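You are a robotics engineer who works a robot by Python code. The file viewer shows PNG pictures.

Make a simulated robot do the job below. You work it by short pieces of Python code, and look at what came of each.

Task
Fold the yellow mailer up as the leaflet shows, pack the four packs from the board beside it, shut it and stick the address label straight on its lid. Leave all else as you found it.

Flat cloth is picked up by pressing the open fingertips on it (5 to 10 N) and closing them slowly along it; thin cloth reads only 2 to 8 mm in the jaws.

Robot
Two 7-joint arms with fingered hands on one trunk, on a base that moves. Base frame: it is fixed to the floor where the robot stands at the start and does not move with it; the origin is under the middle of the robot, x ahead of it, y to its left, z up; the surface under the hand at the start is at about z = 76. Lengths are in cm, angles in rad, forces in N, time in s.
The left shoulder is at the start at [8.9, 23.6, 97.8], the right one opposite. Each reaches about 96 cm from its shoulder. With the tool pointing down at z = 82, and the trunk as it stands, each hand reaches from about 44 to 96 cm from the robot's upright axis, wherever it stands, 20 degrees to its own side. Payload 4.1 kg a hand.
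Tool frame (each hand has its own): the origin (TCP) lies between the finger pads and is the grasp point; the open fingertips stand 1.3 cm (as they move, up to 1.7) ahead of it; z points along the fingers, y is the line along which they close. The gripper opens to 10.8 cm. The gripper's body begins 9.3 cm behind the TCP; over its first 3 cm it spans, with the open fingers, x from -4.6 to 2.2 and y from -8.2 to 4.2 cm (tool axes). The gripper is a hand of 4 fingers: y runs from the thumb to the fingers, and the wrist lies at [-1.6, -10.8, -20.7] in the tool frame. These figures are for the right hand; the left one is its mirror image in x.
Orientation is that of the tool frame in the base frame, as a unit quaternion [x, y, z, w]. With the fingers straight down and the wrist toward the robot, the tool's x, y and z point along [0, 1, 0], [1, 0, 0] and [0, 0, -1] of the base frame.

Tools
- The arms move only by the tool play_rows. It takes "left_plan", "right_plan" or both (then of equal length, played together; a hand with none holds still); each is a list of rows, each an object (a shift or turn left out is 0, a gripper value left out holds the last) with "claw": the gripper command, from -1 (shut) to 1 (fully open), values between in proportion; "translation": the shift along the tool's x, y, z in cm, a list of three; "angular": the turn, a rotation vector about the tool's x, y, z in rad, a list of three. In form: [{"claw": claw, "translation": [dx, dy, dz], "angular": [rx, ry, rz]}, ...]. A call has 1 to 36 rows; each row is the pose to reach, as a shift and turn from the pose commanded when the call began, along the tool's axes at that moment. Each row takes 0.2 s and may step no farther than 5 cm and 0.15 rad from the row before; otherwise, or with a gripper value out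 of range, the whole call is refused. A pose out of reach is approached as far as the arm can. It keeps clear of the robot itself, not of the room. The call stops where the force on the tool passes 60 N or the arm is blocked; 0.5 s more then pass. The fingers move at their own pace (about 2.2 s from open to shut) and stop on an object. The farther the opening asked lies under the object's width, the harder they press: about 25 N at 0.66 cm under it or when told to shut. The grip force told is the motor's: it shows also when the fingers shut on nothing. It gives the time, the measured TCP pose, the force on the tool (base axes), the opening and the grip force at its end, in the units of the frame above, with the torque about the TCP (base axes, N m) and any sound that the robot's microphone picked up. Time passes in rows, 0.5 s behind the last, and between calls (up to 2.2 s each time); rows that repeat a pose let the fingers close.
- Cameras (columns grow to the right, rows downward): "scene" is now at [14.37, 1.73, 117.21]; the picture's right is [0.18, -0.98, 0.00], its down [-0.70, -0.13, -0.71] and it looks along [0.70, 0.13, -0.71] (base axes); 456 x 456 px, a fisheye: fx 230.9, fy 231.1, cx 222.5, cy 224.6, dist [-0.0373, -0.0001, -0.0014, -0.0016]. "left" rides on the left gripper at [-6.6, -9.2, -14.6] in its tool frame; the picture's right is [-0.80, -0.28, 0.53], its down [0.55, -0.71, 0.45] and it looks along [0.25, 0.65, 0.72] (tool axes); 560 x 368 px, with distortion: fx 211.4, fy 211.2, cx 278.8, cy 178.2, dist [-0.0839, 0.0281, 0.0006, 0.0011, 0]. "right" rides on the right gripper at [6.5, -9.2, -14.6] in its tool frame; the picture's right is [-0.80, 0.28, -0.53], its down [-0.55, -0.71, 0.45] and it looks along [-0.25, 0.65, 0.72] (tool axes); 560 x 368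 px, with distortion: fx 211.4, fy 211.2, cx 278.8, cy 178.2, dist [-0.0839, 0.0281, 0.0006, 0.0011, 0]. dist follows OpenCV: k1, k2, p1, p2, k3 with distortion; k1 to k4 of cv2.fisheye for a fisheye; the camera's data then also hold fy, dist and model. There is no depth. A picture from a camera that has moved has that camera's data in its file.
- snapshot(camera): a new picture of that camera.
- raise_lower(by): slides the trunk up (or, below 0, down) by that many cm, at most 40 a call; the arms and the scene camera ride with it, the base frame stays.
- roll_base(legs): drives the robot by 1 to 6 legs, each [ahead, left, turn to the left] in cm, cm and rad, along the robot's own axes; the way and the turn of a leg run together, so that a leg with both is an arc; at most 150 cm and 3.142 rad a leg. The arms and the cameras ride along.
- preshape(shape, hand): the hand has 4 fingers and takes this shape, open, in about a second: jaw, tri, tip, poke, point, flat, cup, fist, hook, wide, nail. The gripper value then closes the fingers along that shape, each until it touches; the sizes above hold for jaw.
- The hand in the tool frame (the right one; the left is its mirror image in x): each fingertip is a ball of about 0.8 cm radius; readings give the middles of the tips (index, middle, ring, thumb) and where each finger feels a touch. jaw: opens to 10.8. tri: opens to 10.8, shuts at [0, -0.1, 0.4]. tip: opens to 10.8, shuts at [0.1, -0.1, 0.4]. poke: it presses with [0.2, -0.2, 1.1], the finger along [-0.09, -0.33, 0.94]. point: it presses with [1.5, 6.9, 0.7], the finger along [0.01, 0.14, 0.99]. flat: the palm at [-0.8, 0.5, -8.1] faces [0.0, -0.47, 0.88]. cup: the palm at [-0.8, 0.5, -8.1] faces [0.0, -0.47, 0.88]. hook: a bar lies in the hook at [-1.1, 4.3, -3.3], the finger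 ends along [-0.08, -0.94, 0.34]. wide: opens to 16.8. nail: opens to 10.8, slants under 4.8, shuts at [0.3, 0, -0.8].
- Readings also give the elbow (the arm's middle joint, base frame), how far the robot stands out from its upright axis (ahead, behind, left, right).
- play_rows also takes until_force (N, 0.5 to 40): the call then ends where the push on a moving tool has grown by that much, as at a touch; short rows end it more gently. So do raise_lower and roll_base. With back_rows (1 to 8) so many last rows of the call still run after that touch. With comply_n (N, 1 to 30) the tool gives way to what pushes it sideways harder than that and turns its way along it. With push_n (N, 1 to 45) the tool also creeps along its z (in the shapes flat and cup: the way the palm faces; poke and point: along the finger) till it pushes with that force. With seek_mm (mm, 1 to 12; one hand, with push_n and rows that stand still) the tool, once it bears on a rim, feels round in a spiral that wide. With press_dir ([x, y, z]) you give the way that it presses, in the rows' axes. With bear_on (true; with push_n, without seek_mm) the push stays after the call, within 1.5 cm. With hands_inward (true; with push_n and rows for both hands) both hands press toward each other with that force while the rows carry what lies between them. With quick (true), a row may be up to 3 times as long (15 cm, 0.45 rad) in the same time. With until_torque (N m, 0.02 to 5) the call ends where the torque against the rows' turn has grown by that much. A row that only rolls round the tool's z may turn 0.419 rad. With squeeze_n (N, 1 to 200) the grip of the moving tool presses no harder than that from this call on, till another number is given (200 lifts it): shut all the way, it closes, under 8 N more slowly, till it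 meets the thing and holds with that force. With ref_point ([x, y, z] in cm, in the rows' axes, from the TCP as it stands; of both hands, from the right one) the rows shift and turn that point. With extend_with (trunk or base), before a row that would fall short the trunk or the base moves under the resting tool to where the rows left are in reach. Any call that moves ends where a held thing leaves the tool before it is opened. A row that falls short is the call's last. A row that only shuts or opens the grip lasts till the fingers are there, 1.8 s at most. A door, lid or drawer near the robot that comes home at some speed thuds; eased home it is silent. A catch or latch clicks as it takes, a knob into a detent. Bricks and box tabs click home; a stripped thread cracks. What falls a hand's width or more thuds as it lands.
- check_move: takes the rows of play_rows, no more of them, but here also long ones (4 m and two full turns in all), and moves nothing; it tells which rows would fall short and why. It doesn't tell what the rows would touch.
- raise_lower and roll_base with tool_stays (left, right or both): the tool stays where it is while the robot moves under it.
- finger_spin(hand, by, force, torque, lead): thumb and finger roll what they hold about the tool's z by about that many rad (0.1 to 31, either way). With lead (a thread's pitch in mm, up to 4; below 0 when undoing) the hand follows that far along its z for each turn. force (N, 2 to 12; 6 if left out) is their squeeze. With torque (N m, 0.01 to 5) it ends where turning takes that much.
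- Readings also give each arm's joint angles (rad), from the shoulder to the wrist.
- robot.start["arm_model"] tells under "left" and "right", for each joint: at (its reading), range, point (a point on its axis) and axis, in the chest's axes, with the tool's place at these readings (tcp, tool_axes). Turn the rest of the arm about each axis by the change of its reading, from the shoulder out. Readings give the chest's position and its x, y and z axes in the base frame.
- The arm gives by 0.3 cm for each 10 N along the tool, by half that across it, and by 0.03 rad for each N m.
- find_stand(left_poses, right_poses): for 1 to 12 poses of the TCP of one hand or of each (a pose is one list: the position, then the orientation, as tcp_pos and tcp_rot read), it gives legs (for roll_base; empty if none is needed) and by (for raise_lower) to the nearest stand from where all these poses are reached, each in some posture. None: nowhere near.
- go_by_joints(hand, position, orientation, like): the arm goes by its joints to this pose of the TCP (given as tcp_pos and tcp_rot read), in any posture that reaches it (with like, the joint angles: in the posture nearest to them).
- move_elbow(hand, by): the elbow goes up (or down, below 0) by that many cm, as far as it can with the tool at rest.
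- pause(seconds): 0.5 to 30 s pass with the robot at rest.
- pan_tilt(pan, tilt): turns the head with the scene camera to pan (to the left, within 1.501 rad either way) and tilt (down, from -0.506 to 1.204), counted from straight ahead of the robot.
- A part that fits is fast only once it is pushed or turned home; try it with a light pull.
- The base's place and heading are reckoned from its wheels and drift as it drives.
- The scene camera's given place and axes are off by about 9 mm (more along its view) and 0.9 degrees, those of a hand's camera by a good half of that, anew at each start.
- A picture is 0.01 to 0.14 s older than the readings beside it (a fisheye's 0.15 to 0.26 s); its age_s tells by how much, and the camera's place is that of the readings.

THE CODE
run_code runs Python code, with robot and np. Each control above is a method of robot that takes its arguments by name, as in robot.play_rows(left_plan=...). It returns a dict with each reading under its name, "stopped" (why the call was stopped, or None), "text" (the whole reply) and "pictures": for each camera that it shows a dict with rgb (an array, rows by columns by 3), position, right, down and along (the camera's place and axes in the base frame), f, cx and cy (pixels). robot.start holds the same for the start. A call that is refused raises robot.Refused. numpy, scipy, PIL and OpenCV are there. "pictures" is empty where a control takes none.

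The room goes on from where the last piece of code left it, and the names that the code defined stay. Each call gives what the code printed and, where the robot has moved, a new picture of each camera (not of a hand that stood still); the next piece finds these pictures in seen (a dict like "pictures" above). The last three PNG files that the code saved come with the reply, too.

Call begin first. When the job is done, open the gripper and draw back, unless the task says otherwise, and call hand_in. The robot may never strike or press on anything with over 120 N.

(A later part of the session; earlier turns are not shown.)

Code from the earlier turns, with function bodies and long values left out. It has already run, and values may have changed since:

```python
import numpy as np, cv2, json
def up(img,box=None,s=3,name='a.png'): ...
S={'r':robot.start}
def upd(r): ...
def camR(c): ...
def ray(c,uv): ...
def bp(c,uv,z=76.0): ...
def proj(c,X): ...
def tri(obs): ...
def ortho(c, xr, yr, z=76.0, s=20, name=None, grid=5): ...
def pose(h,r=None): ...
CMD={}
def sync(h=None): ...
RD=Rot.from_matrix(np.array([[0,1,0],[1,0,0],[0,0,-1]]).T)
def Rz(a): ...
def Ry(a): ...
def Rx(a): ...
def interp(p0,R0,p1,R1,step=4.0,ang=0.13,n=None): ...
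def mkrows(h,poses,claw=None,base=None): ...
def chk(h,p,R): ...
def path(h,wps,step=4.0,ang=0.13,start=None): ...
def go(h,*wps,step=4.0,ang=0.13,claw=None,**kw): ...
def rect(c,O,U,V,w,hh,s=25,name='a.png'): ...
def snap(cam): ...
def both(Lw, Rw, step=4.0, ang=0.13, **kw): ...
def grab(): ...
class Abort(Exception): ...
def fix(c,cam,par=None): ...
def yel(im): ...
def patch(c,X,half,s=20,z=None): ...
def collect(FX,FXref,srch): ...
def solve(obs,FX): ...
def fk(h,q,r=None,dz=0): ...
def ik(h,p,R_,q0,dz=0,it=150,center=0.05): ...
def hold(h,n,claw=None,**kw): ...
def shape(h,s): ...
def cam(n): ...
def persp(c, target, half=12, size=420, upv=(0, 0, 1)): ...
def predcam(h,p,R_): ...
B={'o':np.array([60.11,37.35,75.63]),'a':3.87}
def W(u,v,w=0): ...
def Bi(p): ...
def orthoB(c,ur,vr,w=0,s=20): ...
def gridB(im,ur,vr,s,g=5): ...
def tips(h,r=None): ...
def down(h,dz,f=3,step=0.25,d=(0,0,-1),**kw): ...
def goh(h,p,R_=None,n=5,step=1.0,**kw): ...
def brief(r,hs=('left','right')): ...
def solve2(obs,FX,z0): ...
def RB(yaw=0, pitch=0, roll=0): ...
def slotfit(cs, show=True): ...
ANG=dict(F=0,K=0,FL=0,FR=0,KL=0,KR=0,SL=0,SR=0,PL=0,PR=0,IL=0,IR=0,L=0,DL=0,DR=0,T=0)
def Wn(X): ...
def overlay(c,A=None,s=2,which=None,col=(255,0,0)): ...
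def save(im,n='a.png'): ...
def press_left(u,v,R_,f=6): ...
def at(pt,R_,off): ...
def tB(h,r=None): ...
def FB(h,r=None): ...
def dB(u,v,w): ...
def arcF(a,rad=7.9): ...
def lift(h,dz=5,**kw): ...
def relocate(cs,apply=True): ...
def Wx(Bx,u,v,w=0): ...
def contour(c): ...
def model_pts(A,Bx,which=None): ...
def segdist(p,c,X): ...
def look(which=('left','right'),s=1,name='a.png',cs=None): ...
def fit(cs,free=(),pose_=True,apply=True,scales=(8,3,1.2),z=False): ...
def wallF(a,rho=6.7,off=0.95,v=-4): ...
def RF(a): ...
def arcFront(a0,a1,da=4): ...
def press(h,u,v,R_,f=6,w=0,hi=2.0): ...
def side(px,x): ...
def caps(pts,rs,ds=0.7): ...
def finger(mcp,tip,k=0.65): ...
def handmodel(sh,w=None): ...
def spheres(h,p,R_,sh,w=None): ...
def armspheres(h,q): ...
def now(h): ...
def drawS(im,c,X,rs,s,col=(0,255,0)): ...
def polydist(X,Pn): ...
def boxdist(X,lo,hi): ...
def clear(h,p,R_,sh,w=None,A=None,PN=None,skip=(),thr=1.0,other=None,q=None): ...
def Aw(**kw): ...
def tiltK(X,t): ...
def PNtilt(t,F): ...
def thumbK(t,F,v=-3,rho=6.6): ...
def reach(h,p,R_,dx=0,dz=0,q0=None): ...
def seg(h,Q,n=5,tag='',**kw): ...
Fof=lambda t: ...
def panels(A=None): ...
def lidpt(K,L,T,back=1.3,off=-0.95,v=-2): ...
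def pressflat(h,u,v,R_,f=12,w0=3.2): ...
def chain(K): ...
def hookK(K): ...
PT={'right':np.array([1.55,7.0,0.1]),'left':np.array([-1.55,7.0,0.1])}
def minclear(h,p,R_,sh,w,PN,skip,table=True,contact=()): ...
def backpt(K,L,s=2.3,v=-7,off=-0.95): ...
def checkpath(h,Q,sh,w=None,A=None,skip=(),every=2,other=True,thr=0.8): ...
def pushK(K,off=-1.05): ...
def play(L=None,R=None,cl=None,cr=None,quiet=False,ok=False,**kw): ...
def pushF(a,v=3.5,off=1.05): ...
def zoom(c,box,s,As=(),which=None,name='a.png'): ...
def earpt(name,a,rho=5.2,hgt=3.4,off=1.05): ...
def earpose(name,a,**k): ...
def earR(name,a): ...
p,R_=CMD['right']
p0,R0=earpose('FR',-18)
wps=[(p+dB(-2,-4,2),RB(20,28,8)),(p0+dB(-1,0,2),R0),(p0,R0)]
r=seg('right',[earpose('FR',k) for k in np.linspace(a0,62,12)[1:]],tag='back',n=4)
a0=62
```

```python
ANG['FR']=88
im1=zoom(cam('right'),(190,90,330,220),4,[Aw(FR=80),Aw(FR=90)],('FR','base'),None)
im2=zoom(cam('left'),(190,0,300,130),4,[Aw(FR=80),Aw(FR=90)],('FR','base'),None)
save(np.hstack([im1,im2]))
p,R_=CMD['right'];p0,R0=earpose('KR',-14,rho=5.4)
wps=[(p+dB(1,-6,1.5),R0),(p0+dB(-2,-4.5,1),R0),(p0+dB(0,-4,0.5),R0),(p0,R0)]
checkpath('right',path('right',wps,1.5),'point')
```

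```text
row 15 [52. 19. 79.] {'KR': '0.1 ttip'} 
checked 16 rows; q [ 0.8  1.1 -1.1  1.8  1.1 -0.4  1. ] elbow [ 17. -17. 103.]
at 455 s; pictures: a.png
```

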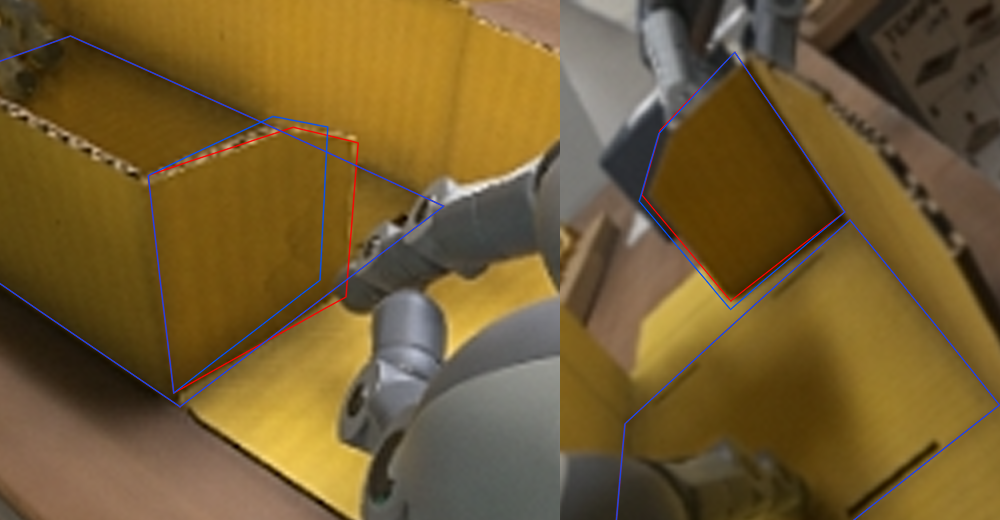

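```python
r=seg('right',[earpose('FR',k) for k in np.linspace(a0,127,14)[1:]],tag='127',n=5)
r=seg('right',[earpose('FR',k) for k in np.linspace(127,62,12)[1:]],tag='back',n=2)
ANG['FR']=86
p,R_=CMD['right'];p0,R0=earpose('KR',-8,rho=5.5)
wps=[(p+dB(1,-6,1.5),R0),(p0+dB(-2,-4.5,1),R0),(p0+dB(0,-4,0.5),R0)]
go('right',*wps,step=2,quiet=True)
seg('right',path('right',[(p0,R0)],0.6),tag='in')
a0=-8
for a1 in(15,40,65,90,126):
    r=seg('right',[earpose('KR',k,rho=5.4) for k in np.linspace(a0,a1,7)[1:]],tag=a1,n=4);a0=a1
brief(r,['right'])
r=seg('right',[earpose('KR',k,rho=5.4) for k in np.linspace(a0,66,12)[1:]],tag='back',n=4);a0=66
p,R_=CMD['right'];go('right',(p+dB(-3,-6,3),),step=1.5,quiet=True)
ANG['KR']=86
im1=zoom(cam('right'),(130,50,330,220),4,[Aw(KR=80,FR=80),Aw(KR=90,FR=90)],('KR','FR'),None);save(im1)
```

```text
127 F [ 0.4 -1.  -0.3] I[-2.4 -7.8  3.7] | other F [ 0.6 -1.7 15.3]  
back F [ 0.3 -0.4  0.4]  | other F [-0.5 -0.4 17.2]  
in F [ 0.2 -0.   0.1]  | other F [-0.   1.5 15.1]  
15 F [ 0.8 -0.1  0.1] I[  6.1 -16.6   3.9] | other F [-0.5 -2.5 15.6]  
40 F [ 2.3 -1.9  1. ] I[  4.1 -15.8   3.9] | other F [ 1.2  0.7 16.3]  
65 F [ 1.7 -1.3  0.8] I[  2.2 -14.    3.9] | other F [ 0.7  1.  15.7]  
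90 F [ 0.1 -0.8 -0.1] I[  1.8 -11.1   3.8] | other F [-0.1  2.7 12.2]  
126 F [-0.3 -0.8  0. ] I[ 2.4 -8.   3.8] | other F [-0.7  2.  14.7]  
t=480.3 
  r p=[45.68 23.24 79.19] F=[-0.3  -0.86  0.03] w=0.00 g=0.1 el=[ 21. -16. 108.] q=[ 1.   1.1 -1.4  1.9  1.6 -0.4  0.5]
    touch(B) I[ 2.4 -8.   3.8]
  left_still pressing with: 15
back F [-0.1  0.   0. ]  | other F [-0.6 -1.8 16.8]
at 485 s; pictures: scene, right, a.png
```

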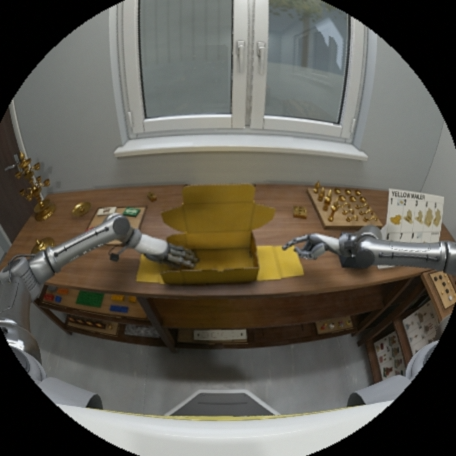

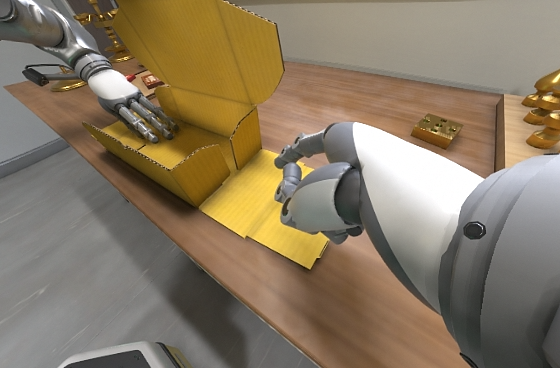

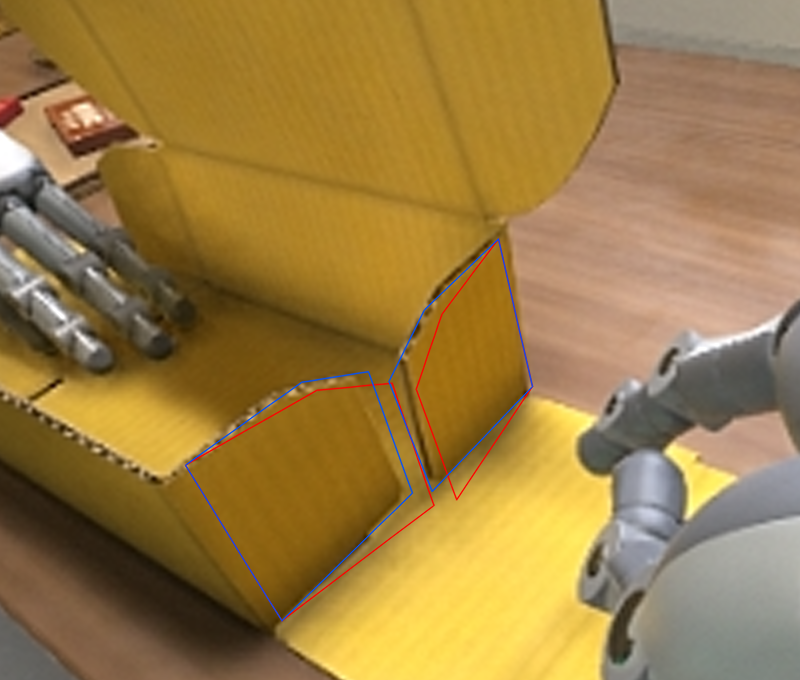

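```python
ANG.update(KR=89,FR=89)
fit([cam('left'),cam('scene'),cam('right')],free=('F','K','L','T'))
Rh=RB(70,0,0);ph_=W(-1.6,-1.5,1.2)
print(clear('right',ph_,Rh,'jaw',6,skip=('tip','ttip'),thr=1.6),reach('right',ph_,Rh))
for a in(-15,0,30,60,90,110,127):
    print(a,clear('left',*earpose('FL',a),'point',A=Aw(FL=max(a,0)),skip=('tip',),thr=.6,other=(ph_,Rh,'jaw',6)),clear('left',*earpose('KL',a,rho=5.4),'point',A=Aw(FL=88,KL=max(a,0)),skip=('tip',),thr=.6,other=(ph_,Rh,'jaw',6)),
      clear('right',ph_,Rh,'jaw',6,A=Aw(FL=max(a,0),KL=max(a,0)),skip=('tip','ttip','fing','thumb'),thr=1.0))
```

```text
fit [47.98 36.57 76.15] 2.79 {'F': 86.0, 'K': 90.1, 'L': 10.3, 'T': 2.9} inl 0.67
{'base': '0.7 fing', 'table': '0.9 fing'} (array([ 1. ,  0.7, -1.2,  1.8,  1.1, -0.9,  0. ]), np.float64(0.0), array([ 27.,  -5., 101.]))
-15 {} {'KL': '0.2 ttip'} {}
0 {'FL': '-0.3 fing'} {'KL': '0.5 fing'} {}
30 {'FL': '0.0 fing'} {} {}
60 {'FL': '0.4 fing'} {} {}
90 {} {} {}
110 {} {'KL': '0.6 fing'} {}
127 {} {'FL': '0.4 ttip', 'KL': '0.3 fing'} {}
at 485 s; pictures: none, as the robot has not moved
```

```python
def CL(w): return w/10.8*2-1
sync('left');p,R_=CMD['left'];go('left',(p+dB(0,0,2.5),),step=0.5,quiet=True)
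p,R_=CMD['left'];go('left',(p+dB(-1,8,4),),(p+dB(-5,13,9),),step=2,quiet=True)
shape('left','point')
p,R_=CMD['right']
go('right',(p+dB(-2,-1,9),RB(40,0,15)),quiet=True)
shape('right','jaw')
wps=[(W(-3,-14,13),Rh),(W(-1.8,-1.5,12),Rh),(W(-1.6,-1.5,2.4),Rh)]
checkpath('right',path('right',wps,2),'jaw',6)
go('right',*wps[:2],claw=CL(6),quiet=True)
fit([cam('left'),cam('scene'),cam('right')],free=('F','K','L','T'))
go('right',(W(-1.6,-1.5,2.4),Rh),step=2,quiet=True)
down('right',2,3,0.2,quiet=True)
r=hold('right',10,push_n=13,bear_on=True)
```

```text
checked 18 rows; q [ 1.2  0.8 -1.4  1.9  1.2 -0.7  0.2] elbow [ 29.  -5. 107.]
fit [47.93 36.59 76.15] 3.09 {'F': 86.0, 'K': 87.7, 'L': 14.1, 'T': -1.9} inl 0.47
t=501.9 
  r p=[46.59 35.06 77.45] F=[-1.99 -1.21 12.51] w=6.07 g=0.1 el=[ 29.  -5. 107.] q=[ 1.2  0.8 -1.5  1.9  1.1 -0.7  0.2]
    touch(B) I[-1.2  2.9  0. ] M[ 0.9  1.5 -0. ] T[-2.9 -5.5  0.1]
  right_still pressing with: 13
at 502 s; pictures: scene, right, left
```

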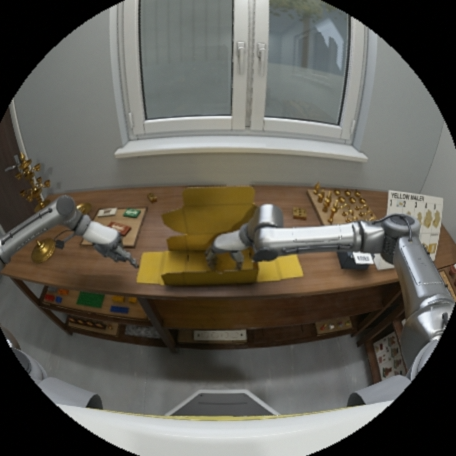

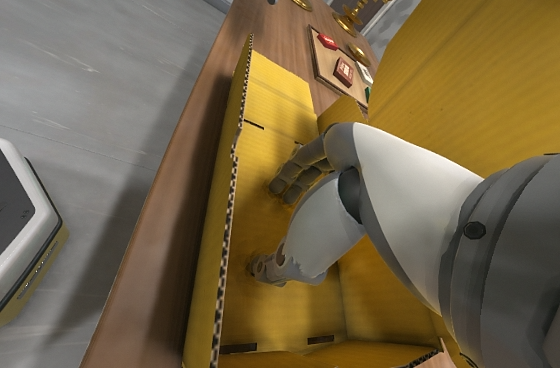

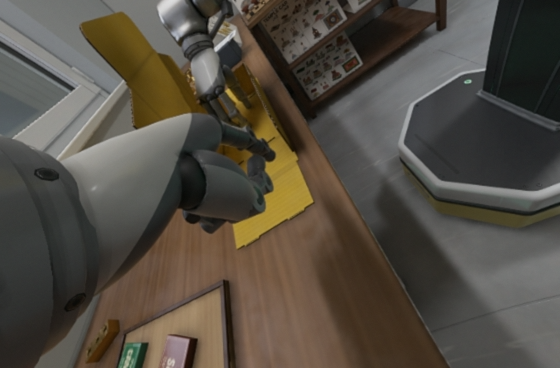

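```python
ANG.update(F=86,K=89,L=12,T=1)
p0,R0=earpose('FL',-20)
wps=[(p0+dB(-2,5,5),R0),(p0,R0)]
checkpath('left',path('left',wps,3),'point')
go('left',*wps,step=3)
if S['r']['left_joint angles'][6]>2.0:
    r=upd(robot.move_elbow(hand='left',by=-10));brief(r,['left'])
a0=-20
for a1 in(0,30,60,90,126):
    r=seg('left',[earpose('FL',k) for k in np.linspace(a0,a1,7)[1:]],tag=a1,n=4);a0=a1
brief(r,['left'])
r=seg('left',[earpose('FL',k) for k in np.linspace(a0,62,12)[1:]],tag='back',n=3)
ANG['FL']=88
look(('left','right'))
```

```text
checked 14 rows; q [-0.1  0.9 -0.6  2.3  0.3 -0.6  1. ] elbow [-8. 90. 91.]
t=505.2 
  l p=[31.27 54.61 77.12] F=[-0.4  0.5  0.5] w=0.00 g=0.1 el=[-9. 88. 89.] q=[-0.2  0.9 -0.5  2.4  0.4 -0.6  0.8]
  right_still pressing with: 13
0 F [-0.3  0.1  0.3]  | other F [ 1.1  1.6 13.1]  
30 F [-1.2  0.2 -0.4] I[-5.  15.8  3.6] | other F [ 0.2  0.9 12.2]  
60 F [-0.9  0.6 -0. ] I[-3.  13.5  3.7] | other F [-0.4  0.6 12.5]  
90 F [-0.3  1.2  0.3] I[-2.  11.3  3.8] | other F [-0.1  0.5 12.6]  
126 F [ 0.3  0.9 -0.1] I[-2.4  7.7  4. ] | other F [-0.1  0.5 12.7]  
t=517.4 
  l p=[40.65 50.36 79.02] F=[ 0.3   0.93 -0.1 ] w=0.00 g=0.0 el=[12. 90. 98.] q=[ 0.5  1.  -0.8  2.1  1.3 -0.7  0.4]
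    touch(B) I[-2.4  7.7  4. ]
  right_still pressing with: 13
back F [-0.2  0.   0.3]  | other F [-0.5  0.3 12.4]
at 520 s; pictures: scene, right, left, a.png
```

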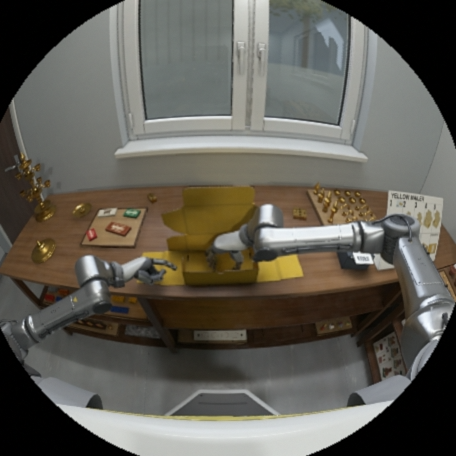

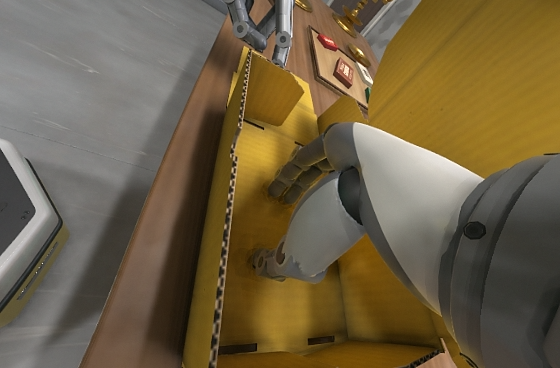

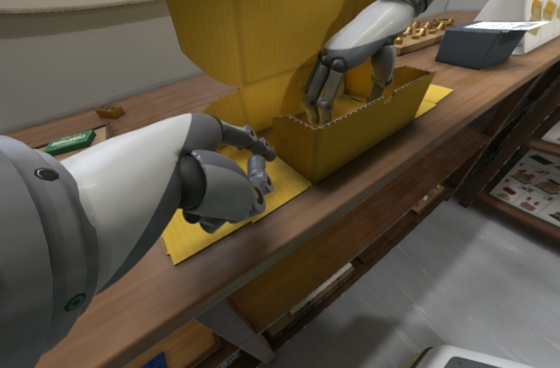

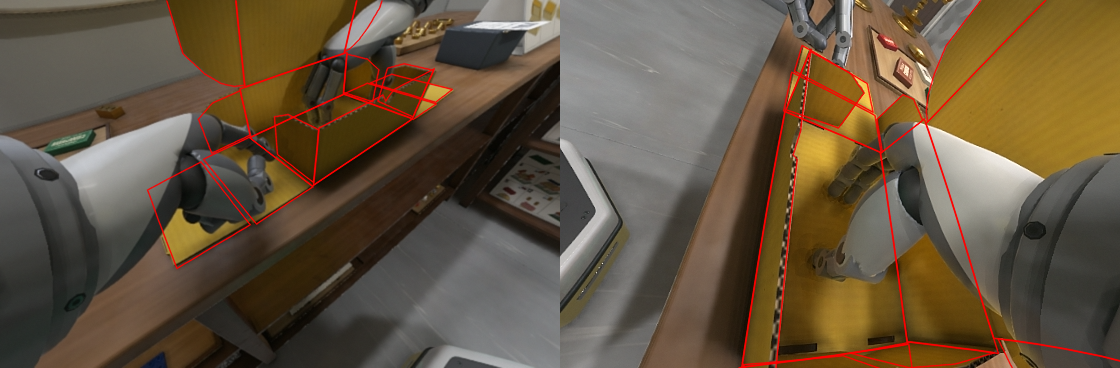

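```python
p,R_=CMD['left'];p0,R0=earpose('KL',-9,rho=5.5)
wps=[(p+dB(1,6,1.5),R0),(p0+dB(-2,4.5,1),R0),(p0+dB(0,4,0.5),R0)]
checkpath('left',path('left',wps+[(p0,R0)],1.5),'point')
go('left',*wps,step=2,quiet=True)
seg('left',path('left',[(p0,R0)],0.6),tag='in')
a0=-9
for a1 in(15,40,65,90,125):
    r=seg('left',[earpose('KL',k,rho=5.4) for k in np.linspace(a0,a1,7)[1:]],tag=a1,n=4);a0=a1
r=seg('left',[earpose('KL',k,rho=5.4) for k in np.linspace(a0,66,12)[1:]],tag='back',n=4);a0=66
p,R_=CMD['left'];go('left',(p+dB(-3,6,4),),step=1.5,quiet=True)
ANG['KL']=88
im1=zoom(cam('left'),(220,40,420,220),4,[Aw(KL=80,FL=80),Aw(KL=90,FL=90)],('KL','FL'),None);save(im1)
```

```text
checked 16 rows; q [ 0.4  0.9 -0.6  1.9  0.9 -0.8  1. ] elbow [10. 88. 94.]
in F [0.1 0.1 0. ]  | other F [-0.4  0.4 12.9]  
15 F [ 1.2 -0.2 -0.2] I[ 5.9 16.3  4. ] | other F [-0.2  0.3 13. ]  
40 F [1.2 0.6 0.3] I[ 3.7 15.7  3.8] | other F [-0.4  0.  12.9]  
65 F [0.8 0.7 0. ] I[ 2.3 13.7  3.9] | other F [-0.3  0.3 12.9]  
90 F [-0.2  0.9 -0.3] I[ 1.8 11.3  3.7] | other F [-0.5  0.3 12.6]  
125 F [-0.1  0.7  0.1] I[2.  7.9 3.7] | other F [-0.3  0.5 12.8]  
back F [ 0.5 -0.1  0.2]  | other F [-0.4  0.5 12.7]
at 541 s; pictures: scene, left, a.png
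```

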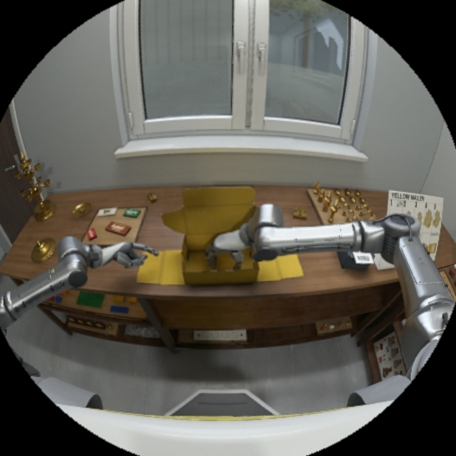

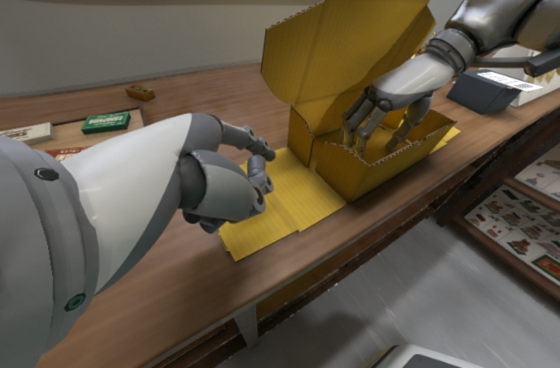

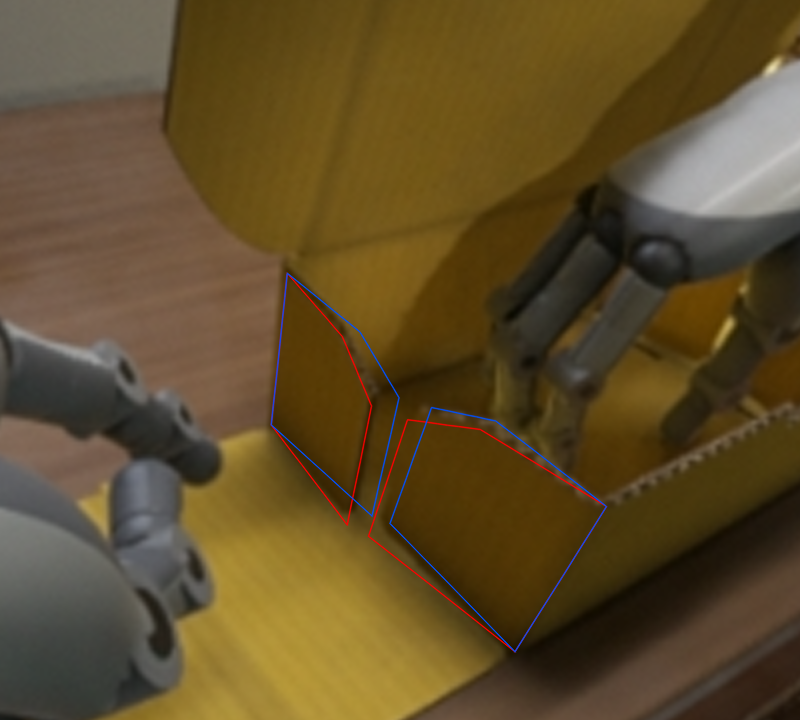

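```python
ANG.update(KL=84,FL=87)
Rl=RB(-90,0,20);pl=W(2.4,11.3,4.6)
print(clear('left',pl,Rl,'jaw',3.0,thr=1.5,other=now('right')),clear('left',pl,Rl,'jaw',0.3,thr=1.5),reach('left',pl,Rl))
def lidpush(L,K=90,s=12.3,v=2,off=0.85):
    a=np.radians([K,K+L]);return W(7.15+7.75*np.cos(a[0])+s*np.cos(a[1])-off*np.sin(a[1]),v,7.75*np.sin(a[0])+s*np.sin(a[1])+off*np.cos(a[1]))
Rr=RB(25,25)
for L in(25,12,0,-20,-40):
    p=at(lidpush(L),Rr,PT['right']);print(L,clear('right',p,Rr,'point',A=Aw(K=90,L=min(L,12)),skip=('tip',),other=(pl,Rl,'jaw',0.3)),reach('right',p,Rr))
```

```text
{'K': '1.4 tip', 'KL': '1.3 ttip', 'other': '1.2 fing-fing'} {'K': '1.4 tip', 'KL': '-0.0 ttip'} (array([ 0.8,  0.9, -1. ,  2. ,  1.1, -0.8, -0.5]), np.float64(0.0), array([ 21.,  85., 102.]))
25 {} (array([ 0.8,  0.7, -1.1,  2.3,  0.1, -1.2,  1.1]), np.float64(0.0), array([22., -8., 96.]))
12 {'L': '0.0 fing', 'T': '0.0 fing'} (array([ 0.8,  0.7, -1.1,  2.2,  0.1, -1.2,  1.1]), np.float64(0.0), array([23., -7., 97.]))
0 {'L': '0.3 fing', 'T': '0.4 fing'} (array([ 0.9,  0.7, -1.1,  2.2,  0.2, -1.2,  1.1]), np.float64(0.0), array([24., -7., 98.]))
-20 {'L': '0.6 fing', 'T': '0.8 fing'} (array([ 0.9,  0.7, -1.1,  2. ,  0.2, -1.1,  1.1]), np.float64(0.0), array([25., -6., 99.]))
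-40 {'L': '0.9 fing'} (array([ 0.9,  0.6, -1.1,  1.9,  0.2, -1. ,  1. ]), np.float64(0.0), array([26., -4., 98.]))
at 541 s; pictures: none, as the robot has not moved
```

```python
sync('right');p,R_=CMD['right'];go('right',(p+dB(0,0,2),),step=0.5,quiet=True)
go('right',(W(-2.5,-3,12),Rh),(W(-12,-10,16),RB(35,15)),quiet=True)
shape('right','point')
p,R_=CMD['left'];go('left',(p+dB(0,0,6),),quiet=True)
shape('left','jaw')
wps=[(W(-2,24,13),RB(-70,0,5)),(W(-0.5,11.5,12),Rl),(W(1.0,11.5,9),Rl)]
checkpath('left',path('left',wps+[(W(2.3,11.5,4.6),Rl)],1.5),'jaw',3.5)
go('left',*wps,claw=CL(3.5),quiet=True)
fit([cam('left'),cam('scene'),cam('right')],free=('F','K','L','T'));look(('left','right'))
```

```text
checked 26 rows; q [ 0.8  0.9 -0.9  2.   1.1 -0.9 -0.5] elbow [ 21.  84. 100.]
fit [48.   36.77 76.15] 2.77 {'F': 84.5, 'K': 87.4, 'L': 15.5, 'T': 0.0} inl 0.59
at 553 s; pictures: scene, right, left, a.png
```

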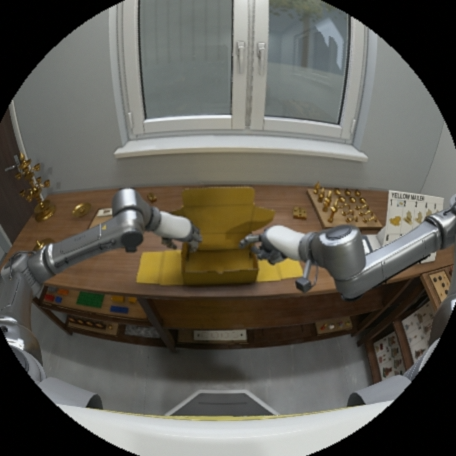

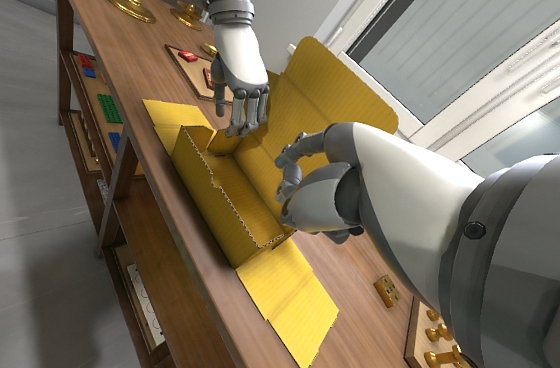

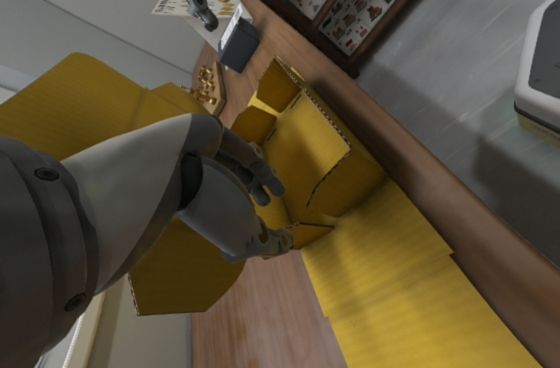

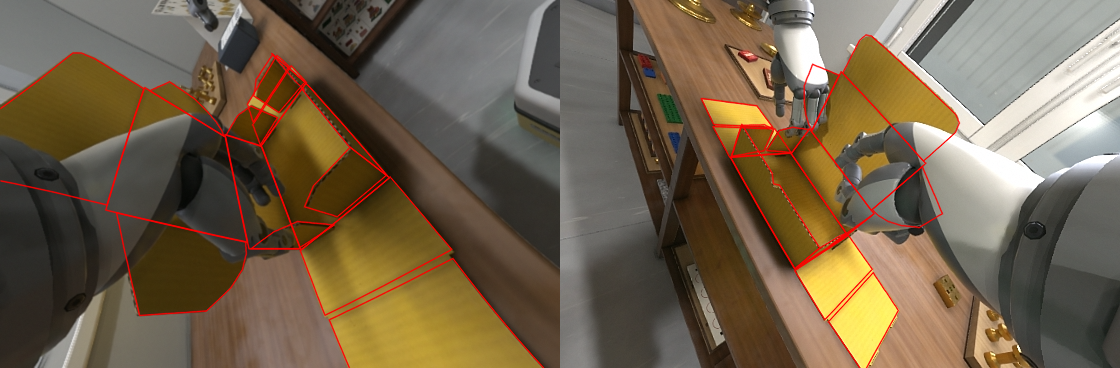

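```python
seg('left',path('left',[(W(2.5,11.4,4.6),Rl)],0.8),tag='down')
r=hold('left',2,-1,squeeze_n=20,quiet=True);r=hold('left',5)
p,R_=CMD['left']
r=hold('left',8,push_n=6,bear_on=True,press_dir=[float(x) for x in R_.inv().apply([0,0,-1])])
fit([cam('left'),cam('scene'),cam('right')],free=('F','K','L','T'))
```

```text
down F [ 0.1 -0.2 -0.1]  | other F [0.2 0.4 0. ]  
t=559.0 
  l p=[50.02 48.35 80.82] F=[ 0.14 -0.09  0.09] w=0.03 g=20.0 el=[ 21.  84. 100.] q=[ 0.8  0.9 -0.9  2.   1.1 -0.9 -0.5]
    touch(B) I[ 2.  11.5  4. ] M[ 3.6 11.6  4.8] R[ 5.2 11.8  5.7] T[ 2.6 11.9  4.5]
t=561.1 
  l p=[49.89 48.22 80.3 ] F=[-0.79 -0.17  4.13] w=0.00 g=19.9 el=[20. 84. 99.] q=[ 0.8  0.9 -0.9  2.   1.1 -0.9 -0.5]
    touch(B) I[ 2.1 11.5  3.6] M[ 3.3 11.6  4.2] R[ 5.1 11.6  5.1] T[ 2.5 11.7  3.9]
  left_still pressing with: 6
fit [48.58 37.53 76.15] 5.0 {'F': 85.1, 'K': 84.7, 'L': 26.6, 'T': -9.3} inl 0.56
at 561 s; pictures: scene, left
```

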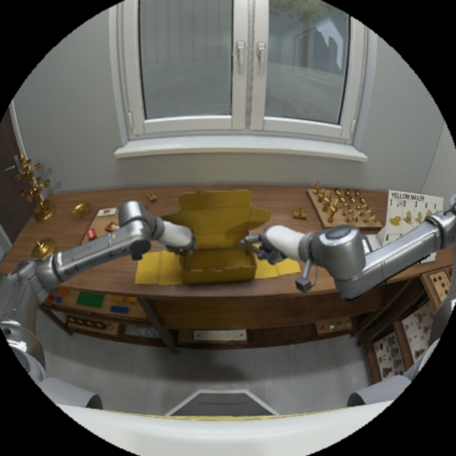

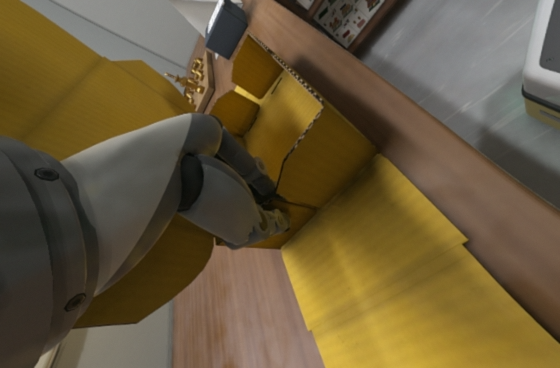

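```python
ANG.update(K=92,L=14,T=0,F=85)
fit([cam('left'),cam('scene'),cam('right')],free=('K','L'))
Rr=RB(25,28)
wps=[(at(lidpush(30),Rr,PT['right']),Rr)]
checkpath('right',path('right',wps,2),'point')
go('right',*wps,step=3,quiet=True)
fit([cam('left'),cam('scene'),cam('right')],free=('K','L'));look(('left','right','scene'))
```

```text
fit [48.64 37.26 76.15] 5.17 {'K': 92.3, 'L': 14.0} inl 0.55
checked 6 rows; q [ 1.1  0.9 -1.6  2.3 -0.1 -1.1  1.6] elbow [ 26. -10. 108.]
fit [48.63 37.62 76.15] 4.59 {'K': 89.2, 'L': 18.1} inl 0.44
at 562 s; pictures: scene, right, a.png
```

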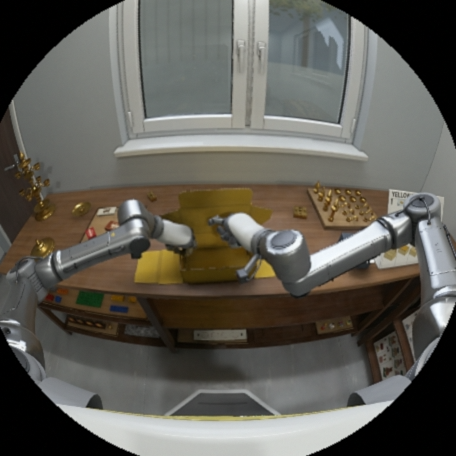

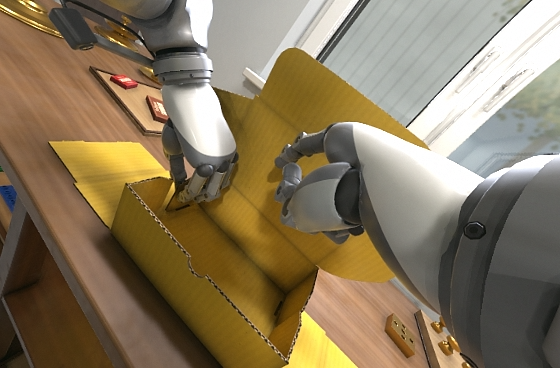

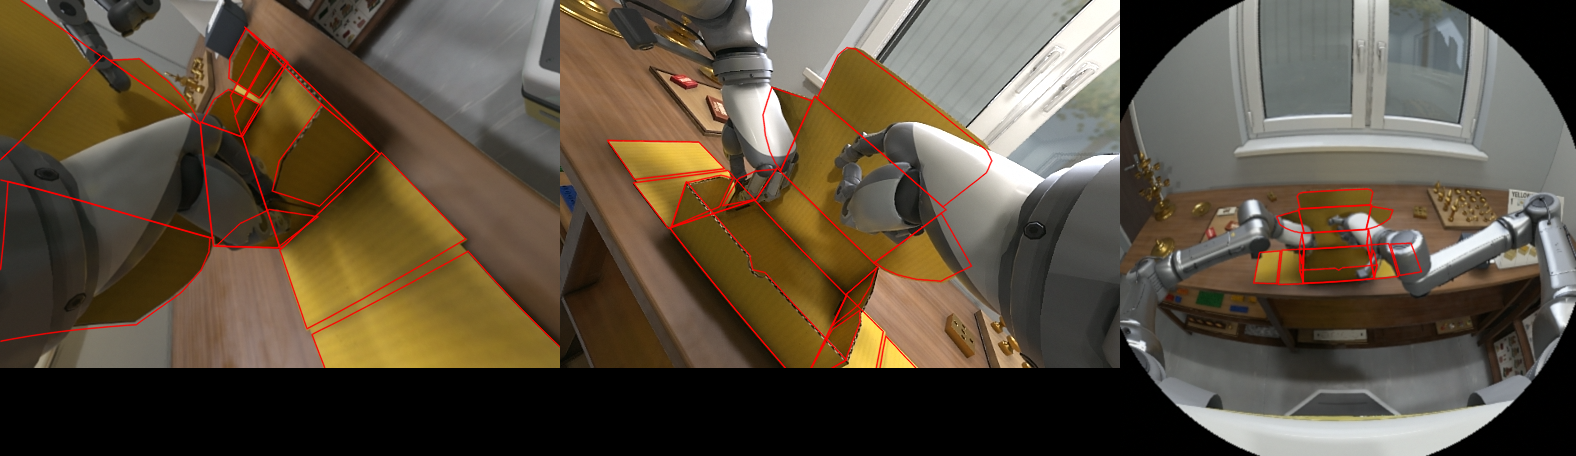

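```python
p,R_=CMD['left']
r=hold('left',8,push_n=10,bear_on=True,press_dir=[float(x) for x in R_.inv().apply([0,0,-1])])
def lp(L): return at(lidpush(L,v=4),Rr,PT['right']),Rr
l0=30
for l1 in(10,0,-10,-20,-30):
    r=seg('right',[lp(k) for k in np.linspace(l0,l1,6)[1:]],tag=l1,n=5);l0=l1
    print('   ',Bi(pose('left')[0]))
    if np.linalg.norm(FB('right'))>3.5: break
ANG.update(K=90,L=l0)
fit([cam('left'),cam('scene'),cam('right')],free=('K','L'));look(('left','right','scene'))
```

```text
t=564.5 
  l p=[49.87 48.28 80.37] F=[0.47 0.55 9.39] w=0.20 g=19.8 el=[21. 84. 99.] q=[ 0.8  0.9 -0.9  2.   1.1 -0.9 -0.5]
    touch(B) I[ 1.5 10.7  3.7] M[ 3.  10.7  4.2] R[ 4.6 10.7  5.2] T[ 2.1 11.   3.9]
  left_still pressing with: 10
10 F [-0.4  0.1 -0.2]  | other F [1.9 1.9 9.2]  
    [ 2.26 10.51  4.04]
0 F [-1.1 -0.  -0.7] I[ 7.1  3.7 19.9] | other F [0.8 0.6 9.3]  
    [ 2.22 10.41  3.92]
-10 F [-1.2  0.3 -0.2] I[ 9.2  3.9 19.8] | other F [ 0.1  0.8 10.1]  
    [ 2.18 10.48  3.92]
-20 F [-1.8  0.5  0.6] I[11.5  3.8 19.4] | other F [ 0.7  0.1 10.1]  
    [ 2.18 10.47  3.92]
-30 F [-1.8  0.6  0.4] I[13.4  3.8 18.8] | other F [ 1.5  0.1 10.1]  
    [ 2.21 10.48  3.91]
fit [49.64 37.01 76.15] 8.72 {'K': 94.8, 'L': -33.5} inl 0.49
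at 577 s; pictures: scene, right, left, a.png
```

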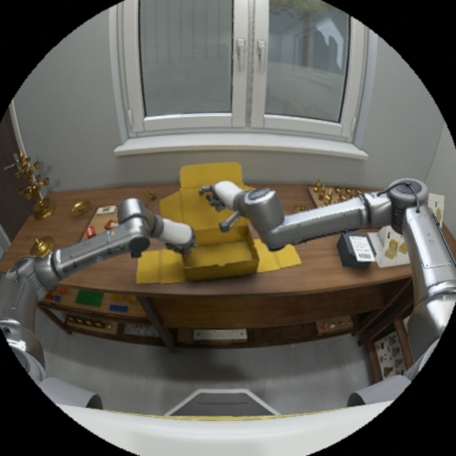

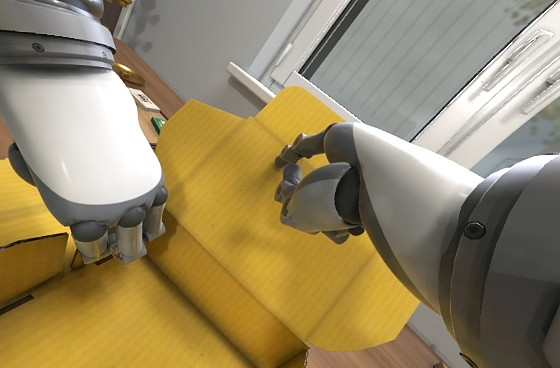

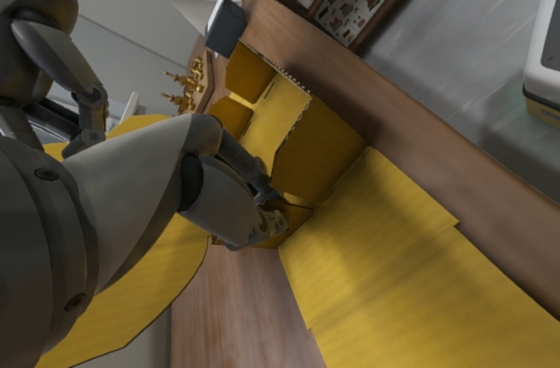

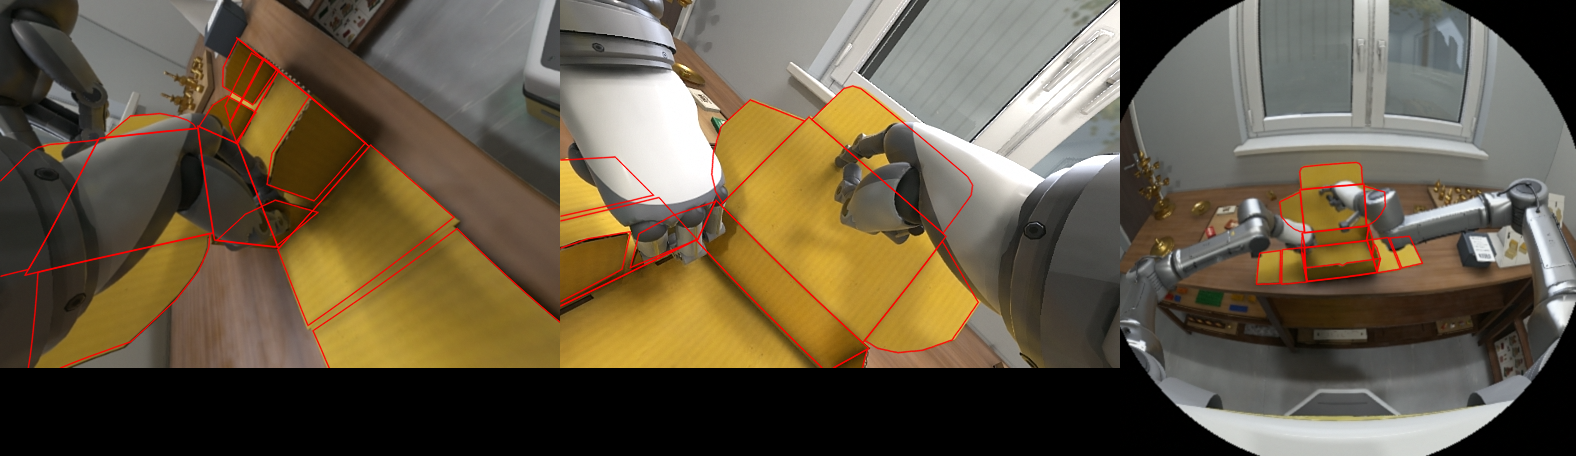

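```python
def lp(D): return at(lidpush(D-93,K=93,v=5.5),Rr,PT['right']),Rr
print(Bi(tips('right')[0]),Bi(lidpush(61-93,K=93,v=5.5)))
r=seg('right',[lp(k) for k in np.linspace(61,49,6)[1:]],tag='49',n=6)
r=seg('right',[lp(k) for k in np.linspace(49,100,16)[1:]],tag='back',n=4)
p,R_=CMD['right'];go('right',(p+dB(-8,-12,0),RB(25,10)),quiet=True)
ANG.update(K=93,L=-10)
fit([cam('left'),cam('scene'),cam('right')],free=('K','L'));look(('left','right','scene'))
```

```text
[11.84  3.57 18.91] [11.96  5.5  18.91]
49 F [-1.   0.4  1.4] I[15.   5.1 17.3] | other F [1.  0.4 9.5]  
back F [ 0.1 -0.2 -0.1]  | other F [0.6 1.3 9.7]  
fit [50.78 36.64 76.15] 14.4 {'K': 94.5, 'L': -23.9} inl 0.63
at 586 s; pictures: scene, right, left, a.png
```

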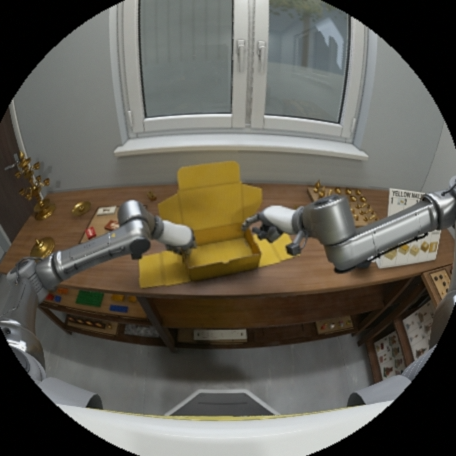

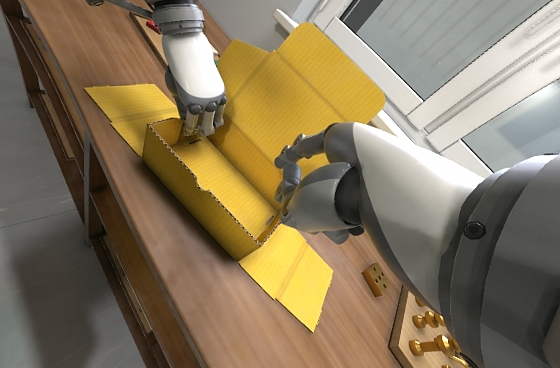

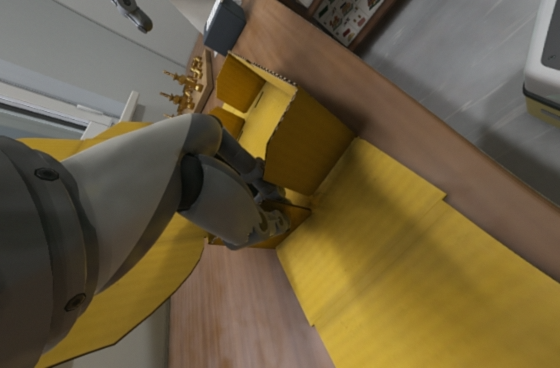

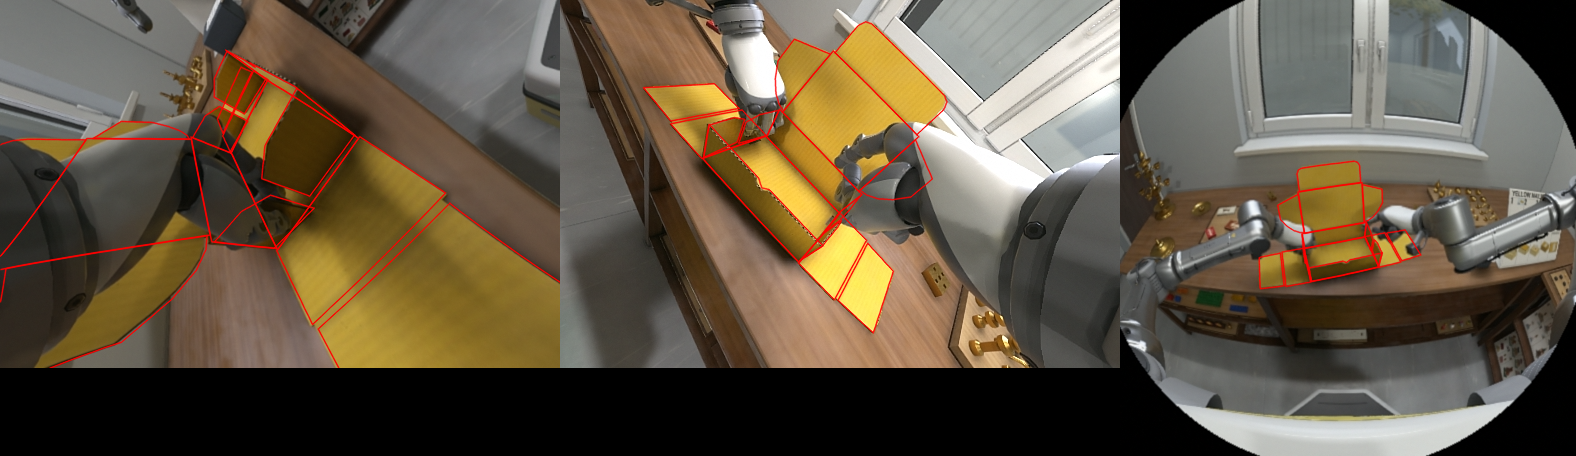

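```python
sync('left');p,R_=CMD['left']
go('left',(p+[0,0,0.25],),quiet=True)
hold('left',3,CL(3.5),quiet=True);sync('left');p,R_=CMD['left']
go('left',(p+dB(-1,0,7),),step=1,quiet=True)
go('left',(W(-6,20,17),RB(-45,0,0)),quiet=True)
r=upd(robot.roll_base(legs=[[-8,0,0]],tool_stays='both'));sync();print(r['robot x, y, heading'])
shape('right','jaw')
fit([cam('left'),cam('scene'),cam('right')],free=('F','K','L'))
fit([cam('left'),cam('scene'),cam('right')],free=('F','K','L','FL','KL','FR','KR'),apply=False);look(('left','right','scene'))
```

```text
[-21.02, 36.27, -0.008]
fit [50.61 36.59 76.15] 14.05 {'F': 84.1, 'K': 87.5, 'L': -22.6} inl 0.75
fit [50.6  36.63 76.15] 14.0 {'F': 83.9, 'K': 87.5, 'L': -22.5, 'FL': 82.1, 'KL': 81.1, 'FR': 74.6, 'KR': 82.7} inl 0.75
at 596 s; pictures: scene, right, left, a.png
```

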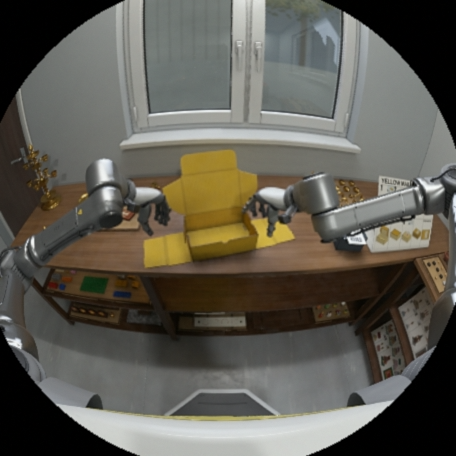

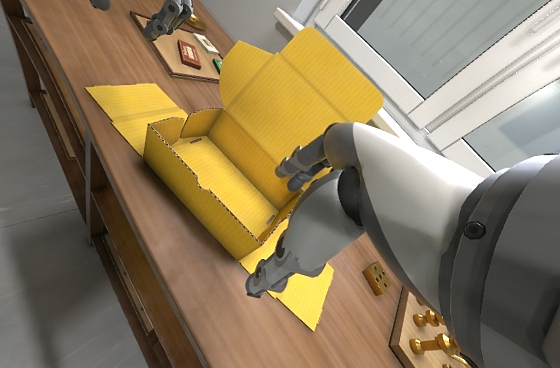

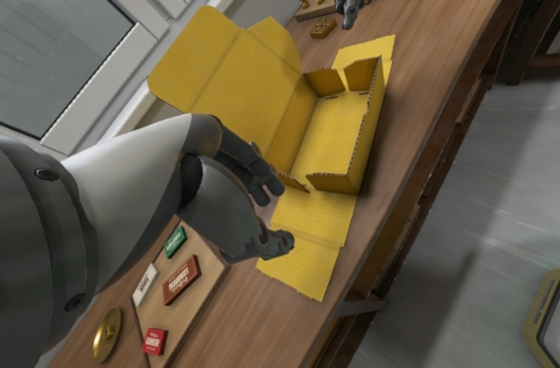

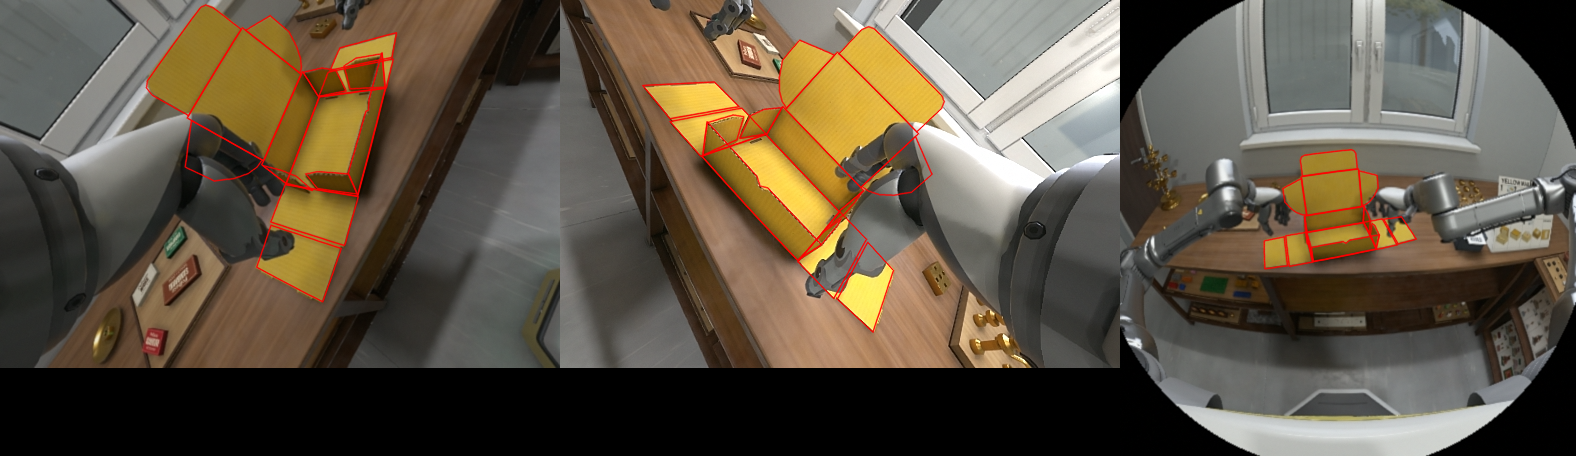

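```python
r=upd(robot.pause(seconds=0.5));sync();brief(r)
ANG.update(FL=83,KL=82,FR=80,KR=83);print(B,ANG)
def wallgrip(Bx,v=-3.5,w=4.6,F=85):
    u=-7.3-w*np.cos(np.radians(F));return Wx(Bx,u,v,w),Rz(Bx['a'])*Ry(-(90-F))*RD
pg,Rg=wallgrip(B)
wps=[(pg+dB(-1,-3,9),Rg),(pg+dB(-0.6,0,6),Rg),(pg,Rg)]
checkpath('right',path('right',wps,2),'jaw',4)
Bn={'o':np.array([40.6,36.3,76.15]),'a':0.0}
print(reach('right',*wallgrip(Bn)))
```

```text
t=596.9 
  l p=[39.92 54.27 92.99] F=[ 0.36  0.29 -0.12] w=3.56 g=0.0 el=[ 12.  87. 103.] q=[ 0.8  1.  -0.7  2.2  1.  -1.4  0.7]
  r p=[41.69 25.04 92.4 ] F=[ 0.02 -0.18 -0.36] w=10.48 g=0.1 el=[ 16. -13. 124.] q=[ 1.6  1.1 -1.9  2.2  0.5 -0.6  1.5]
{'o': array([50.61, 36.59, 76.15]), 'a': np.float64(14.047270479796717)} {'F': np.float64(84.14158130616613), 'K': np.float64(87.51693891003174), 'FL': 83, 'FR': 80, 'KL': 82, 'KR': 83, 'SL': 0, 'SR': 0, 'PL': 0, 'PR': 0, 'IL': 0, 'IR': 0, 'L': np.float64(-22.555467057671645), 'DL': 0, 'DR': 0, 'T': 0, 'tilt': 0}
checked 10 rows; q [ 1.2  0.8 -1.6  1.9  0.5 -1.1  1.5] elbow [ 21.  -5. 108.]
(array([ 1.1,  0.7, -1.5,  2.2,  0.3, -1.6,  1.8]), np.float64(0.0), array([ 21.,  -3., 102.]))
at 597 s; pictures: scene
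```

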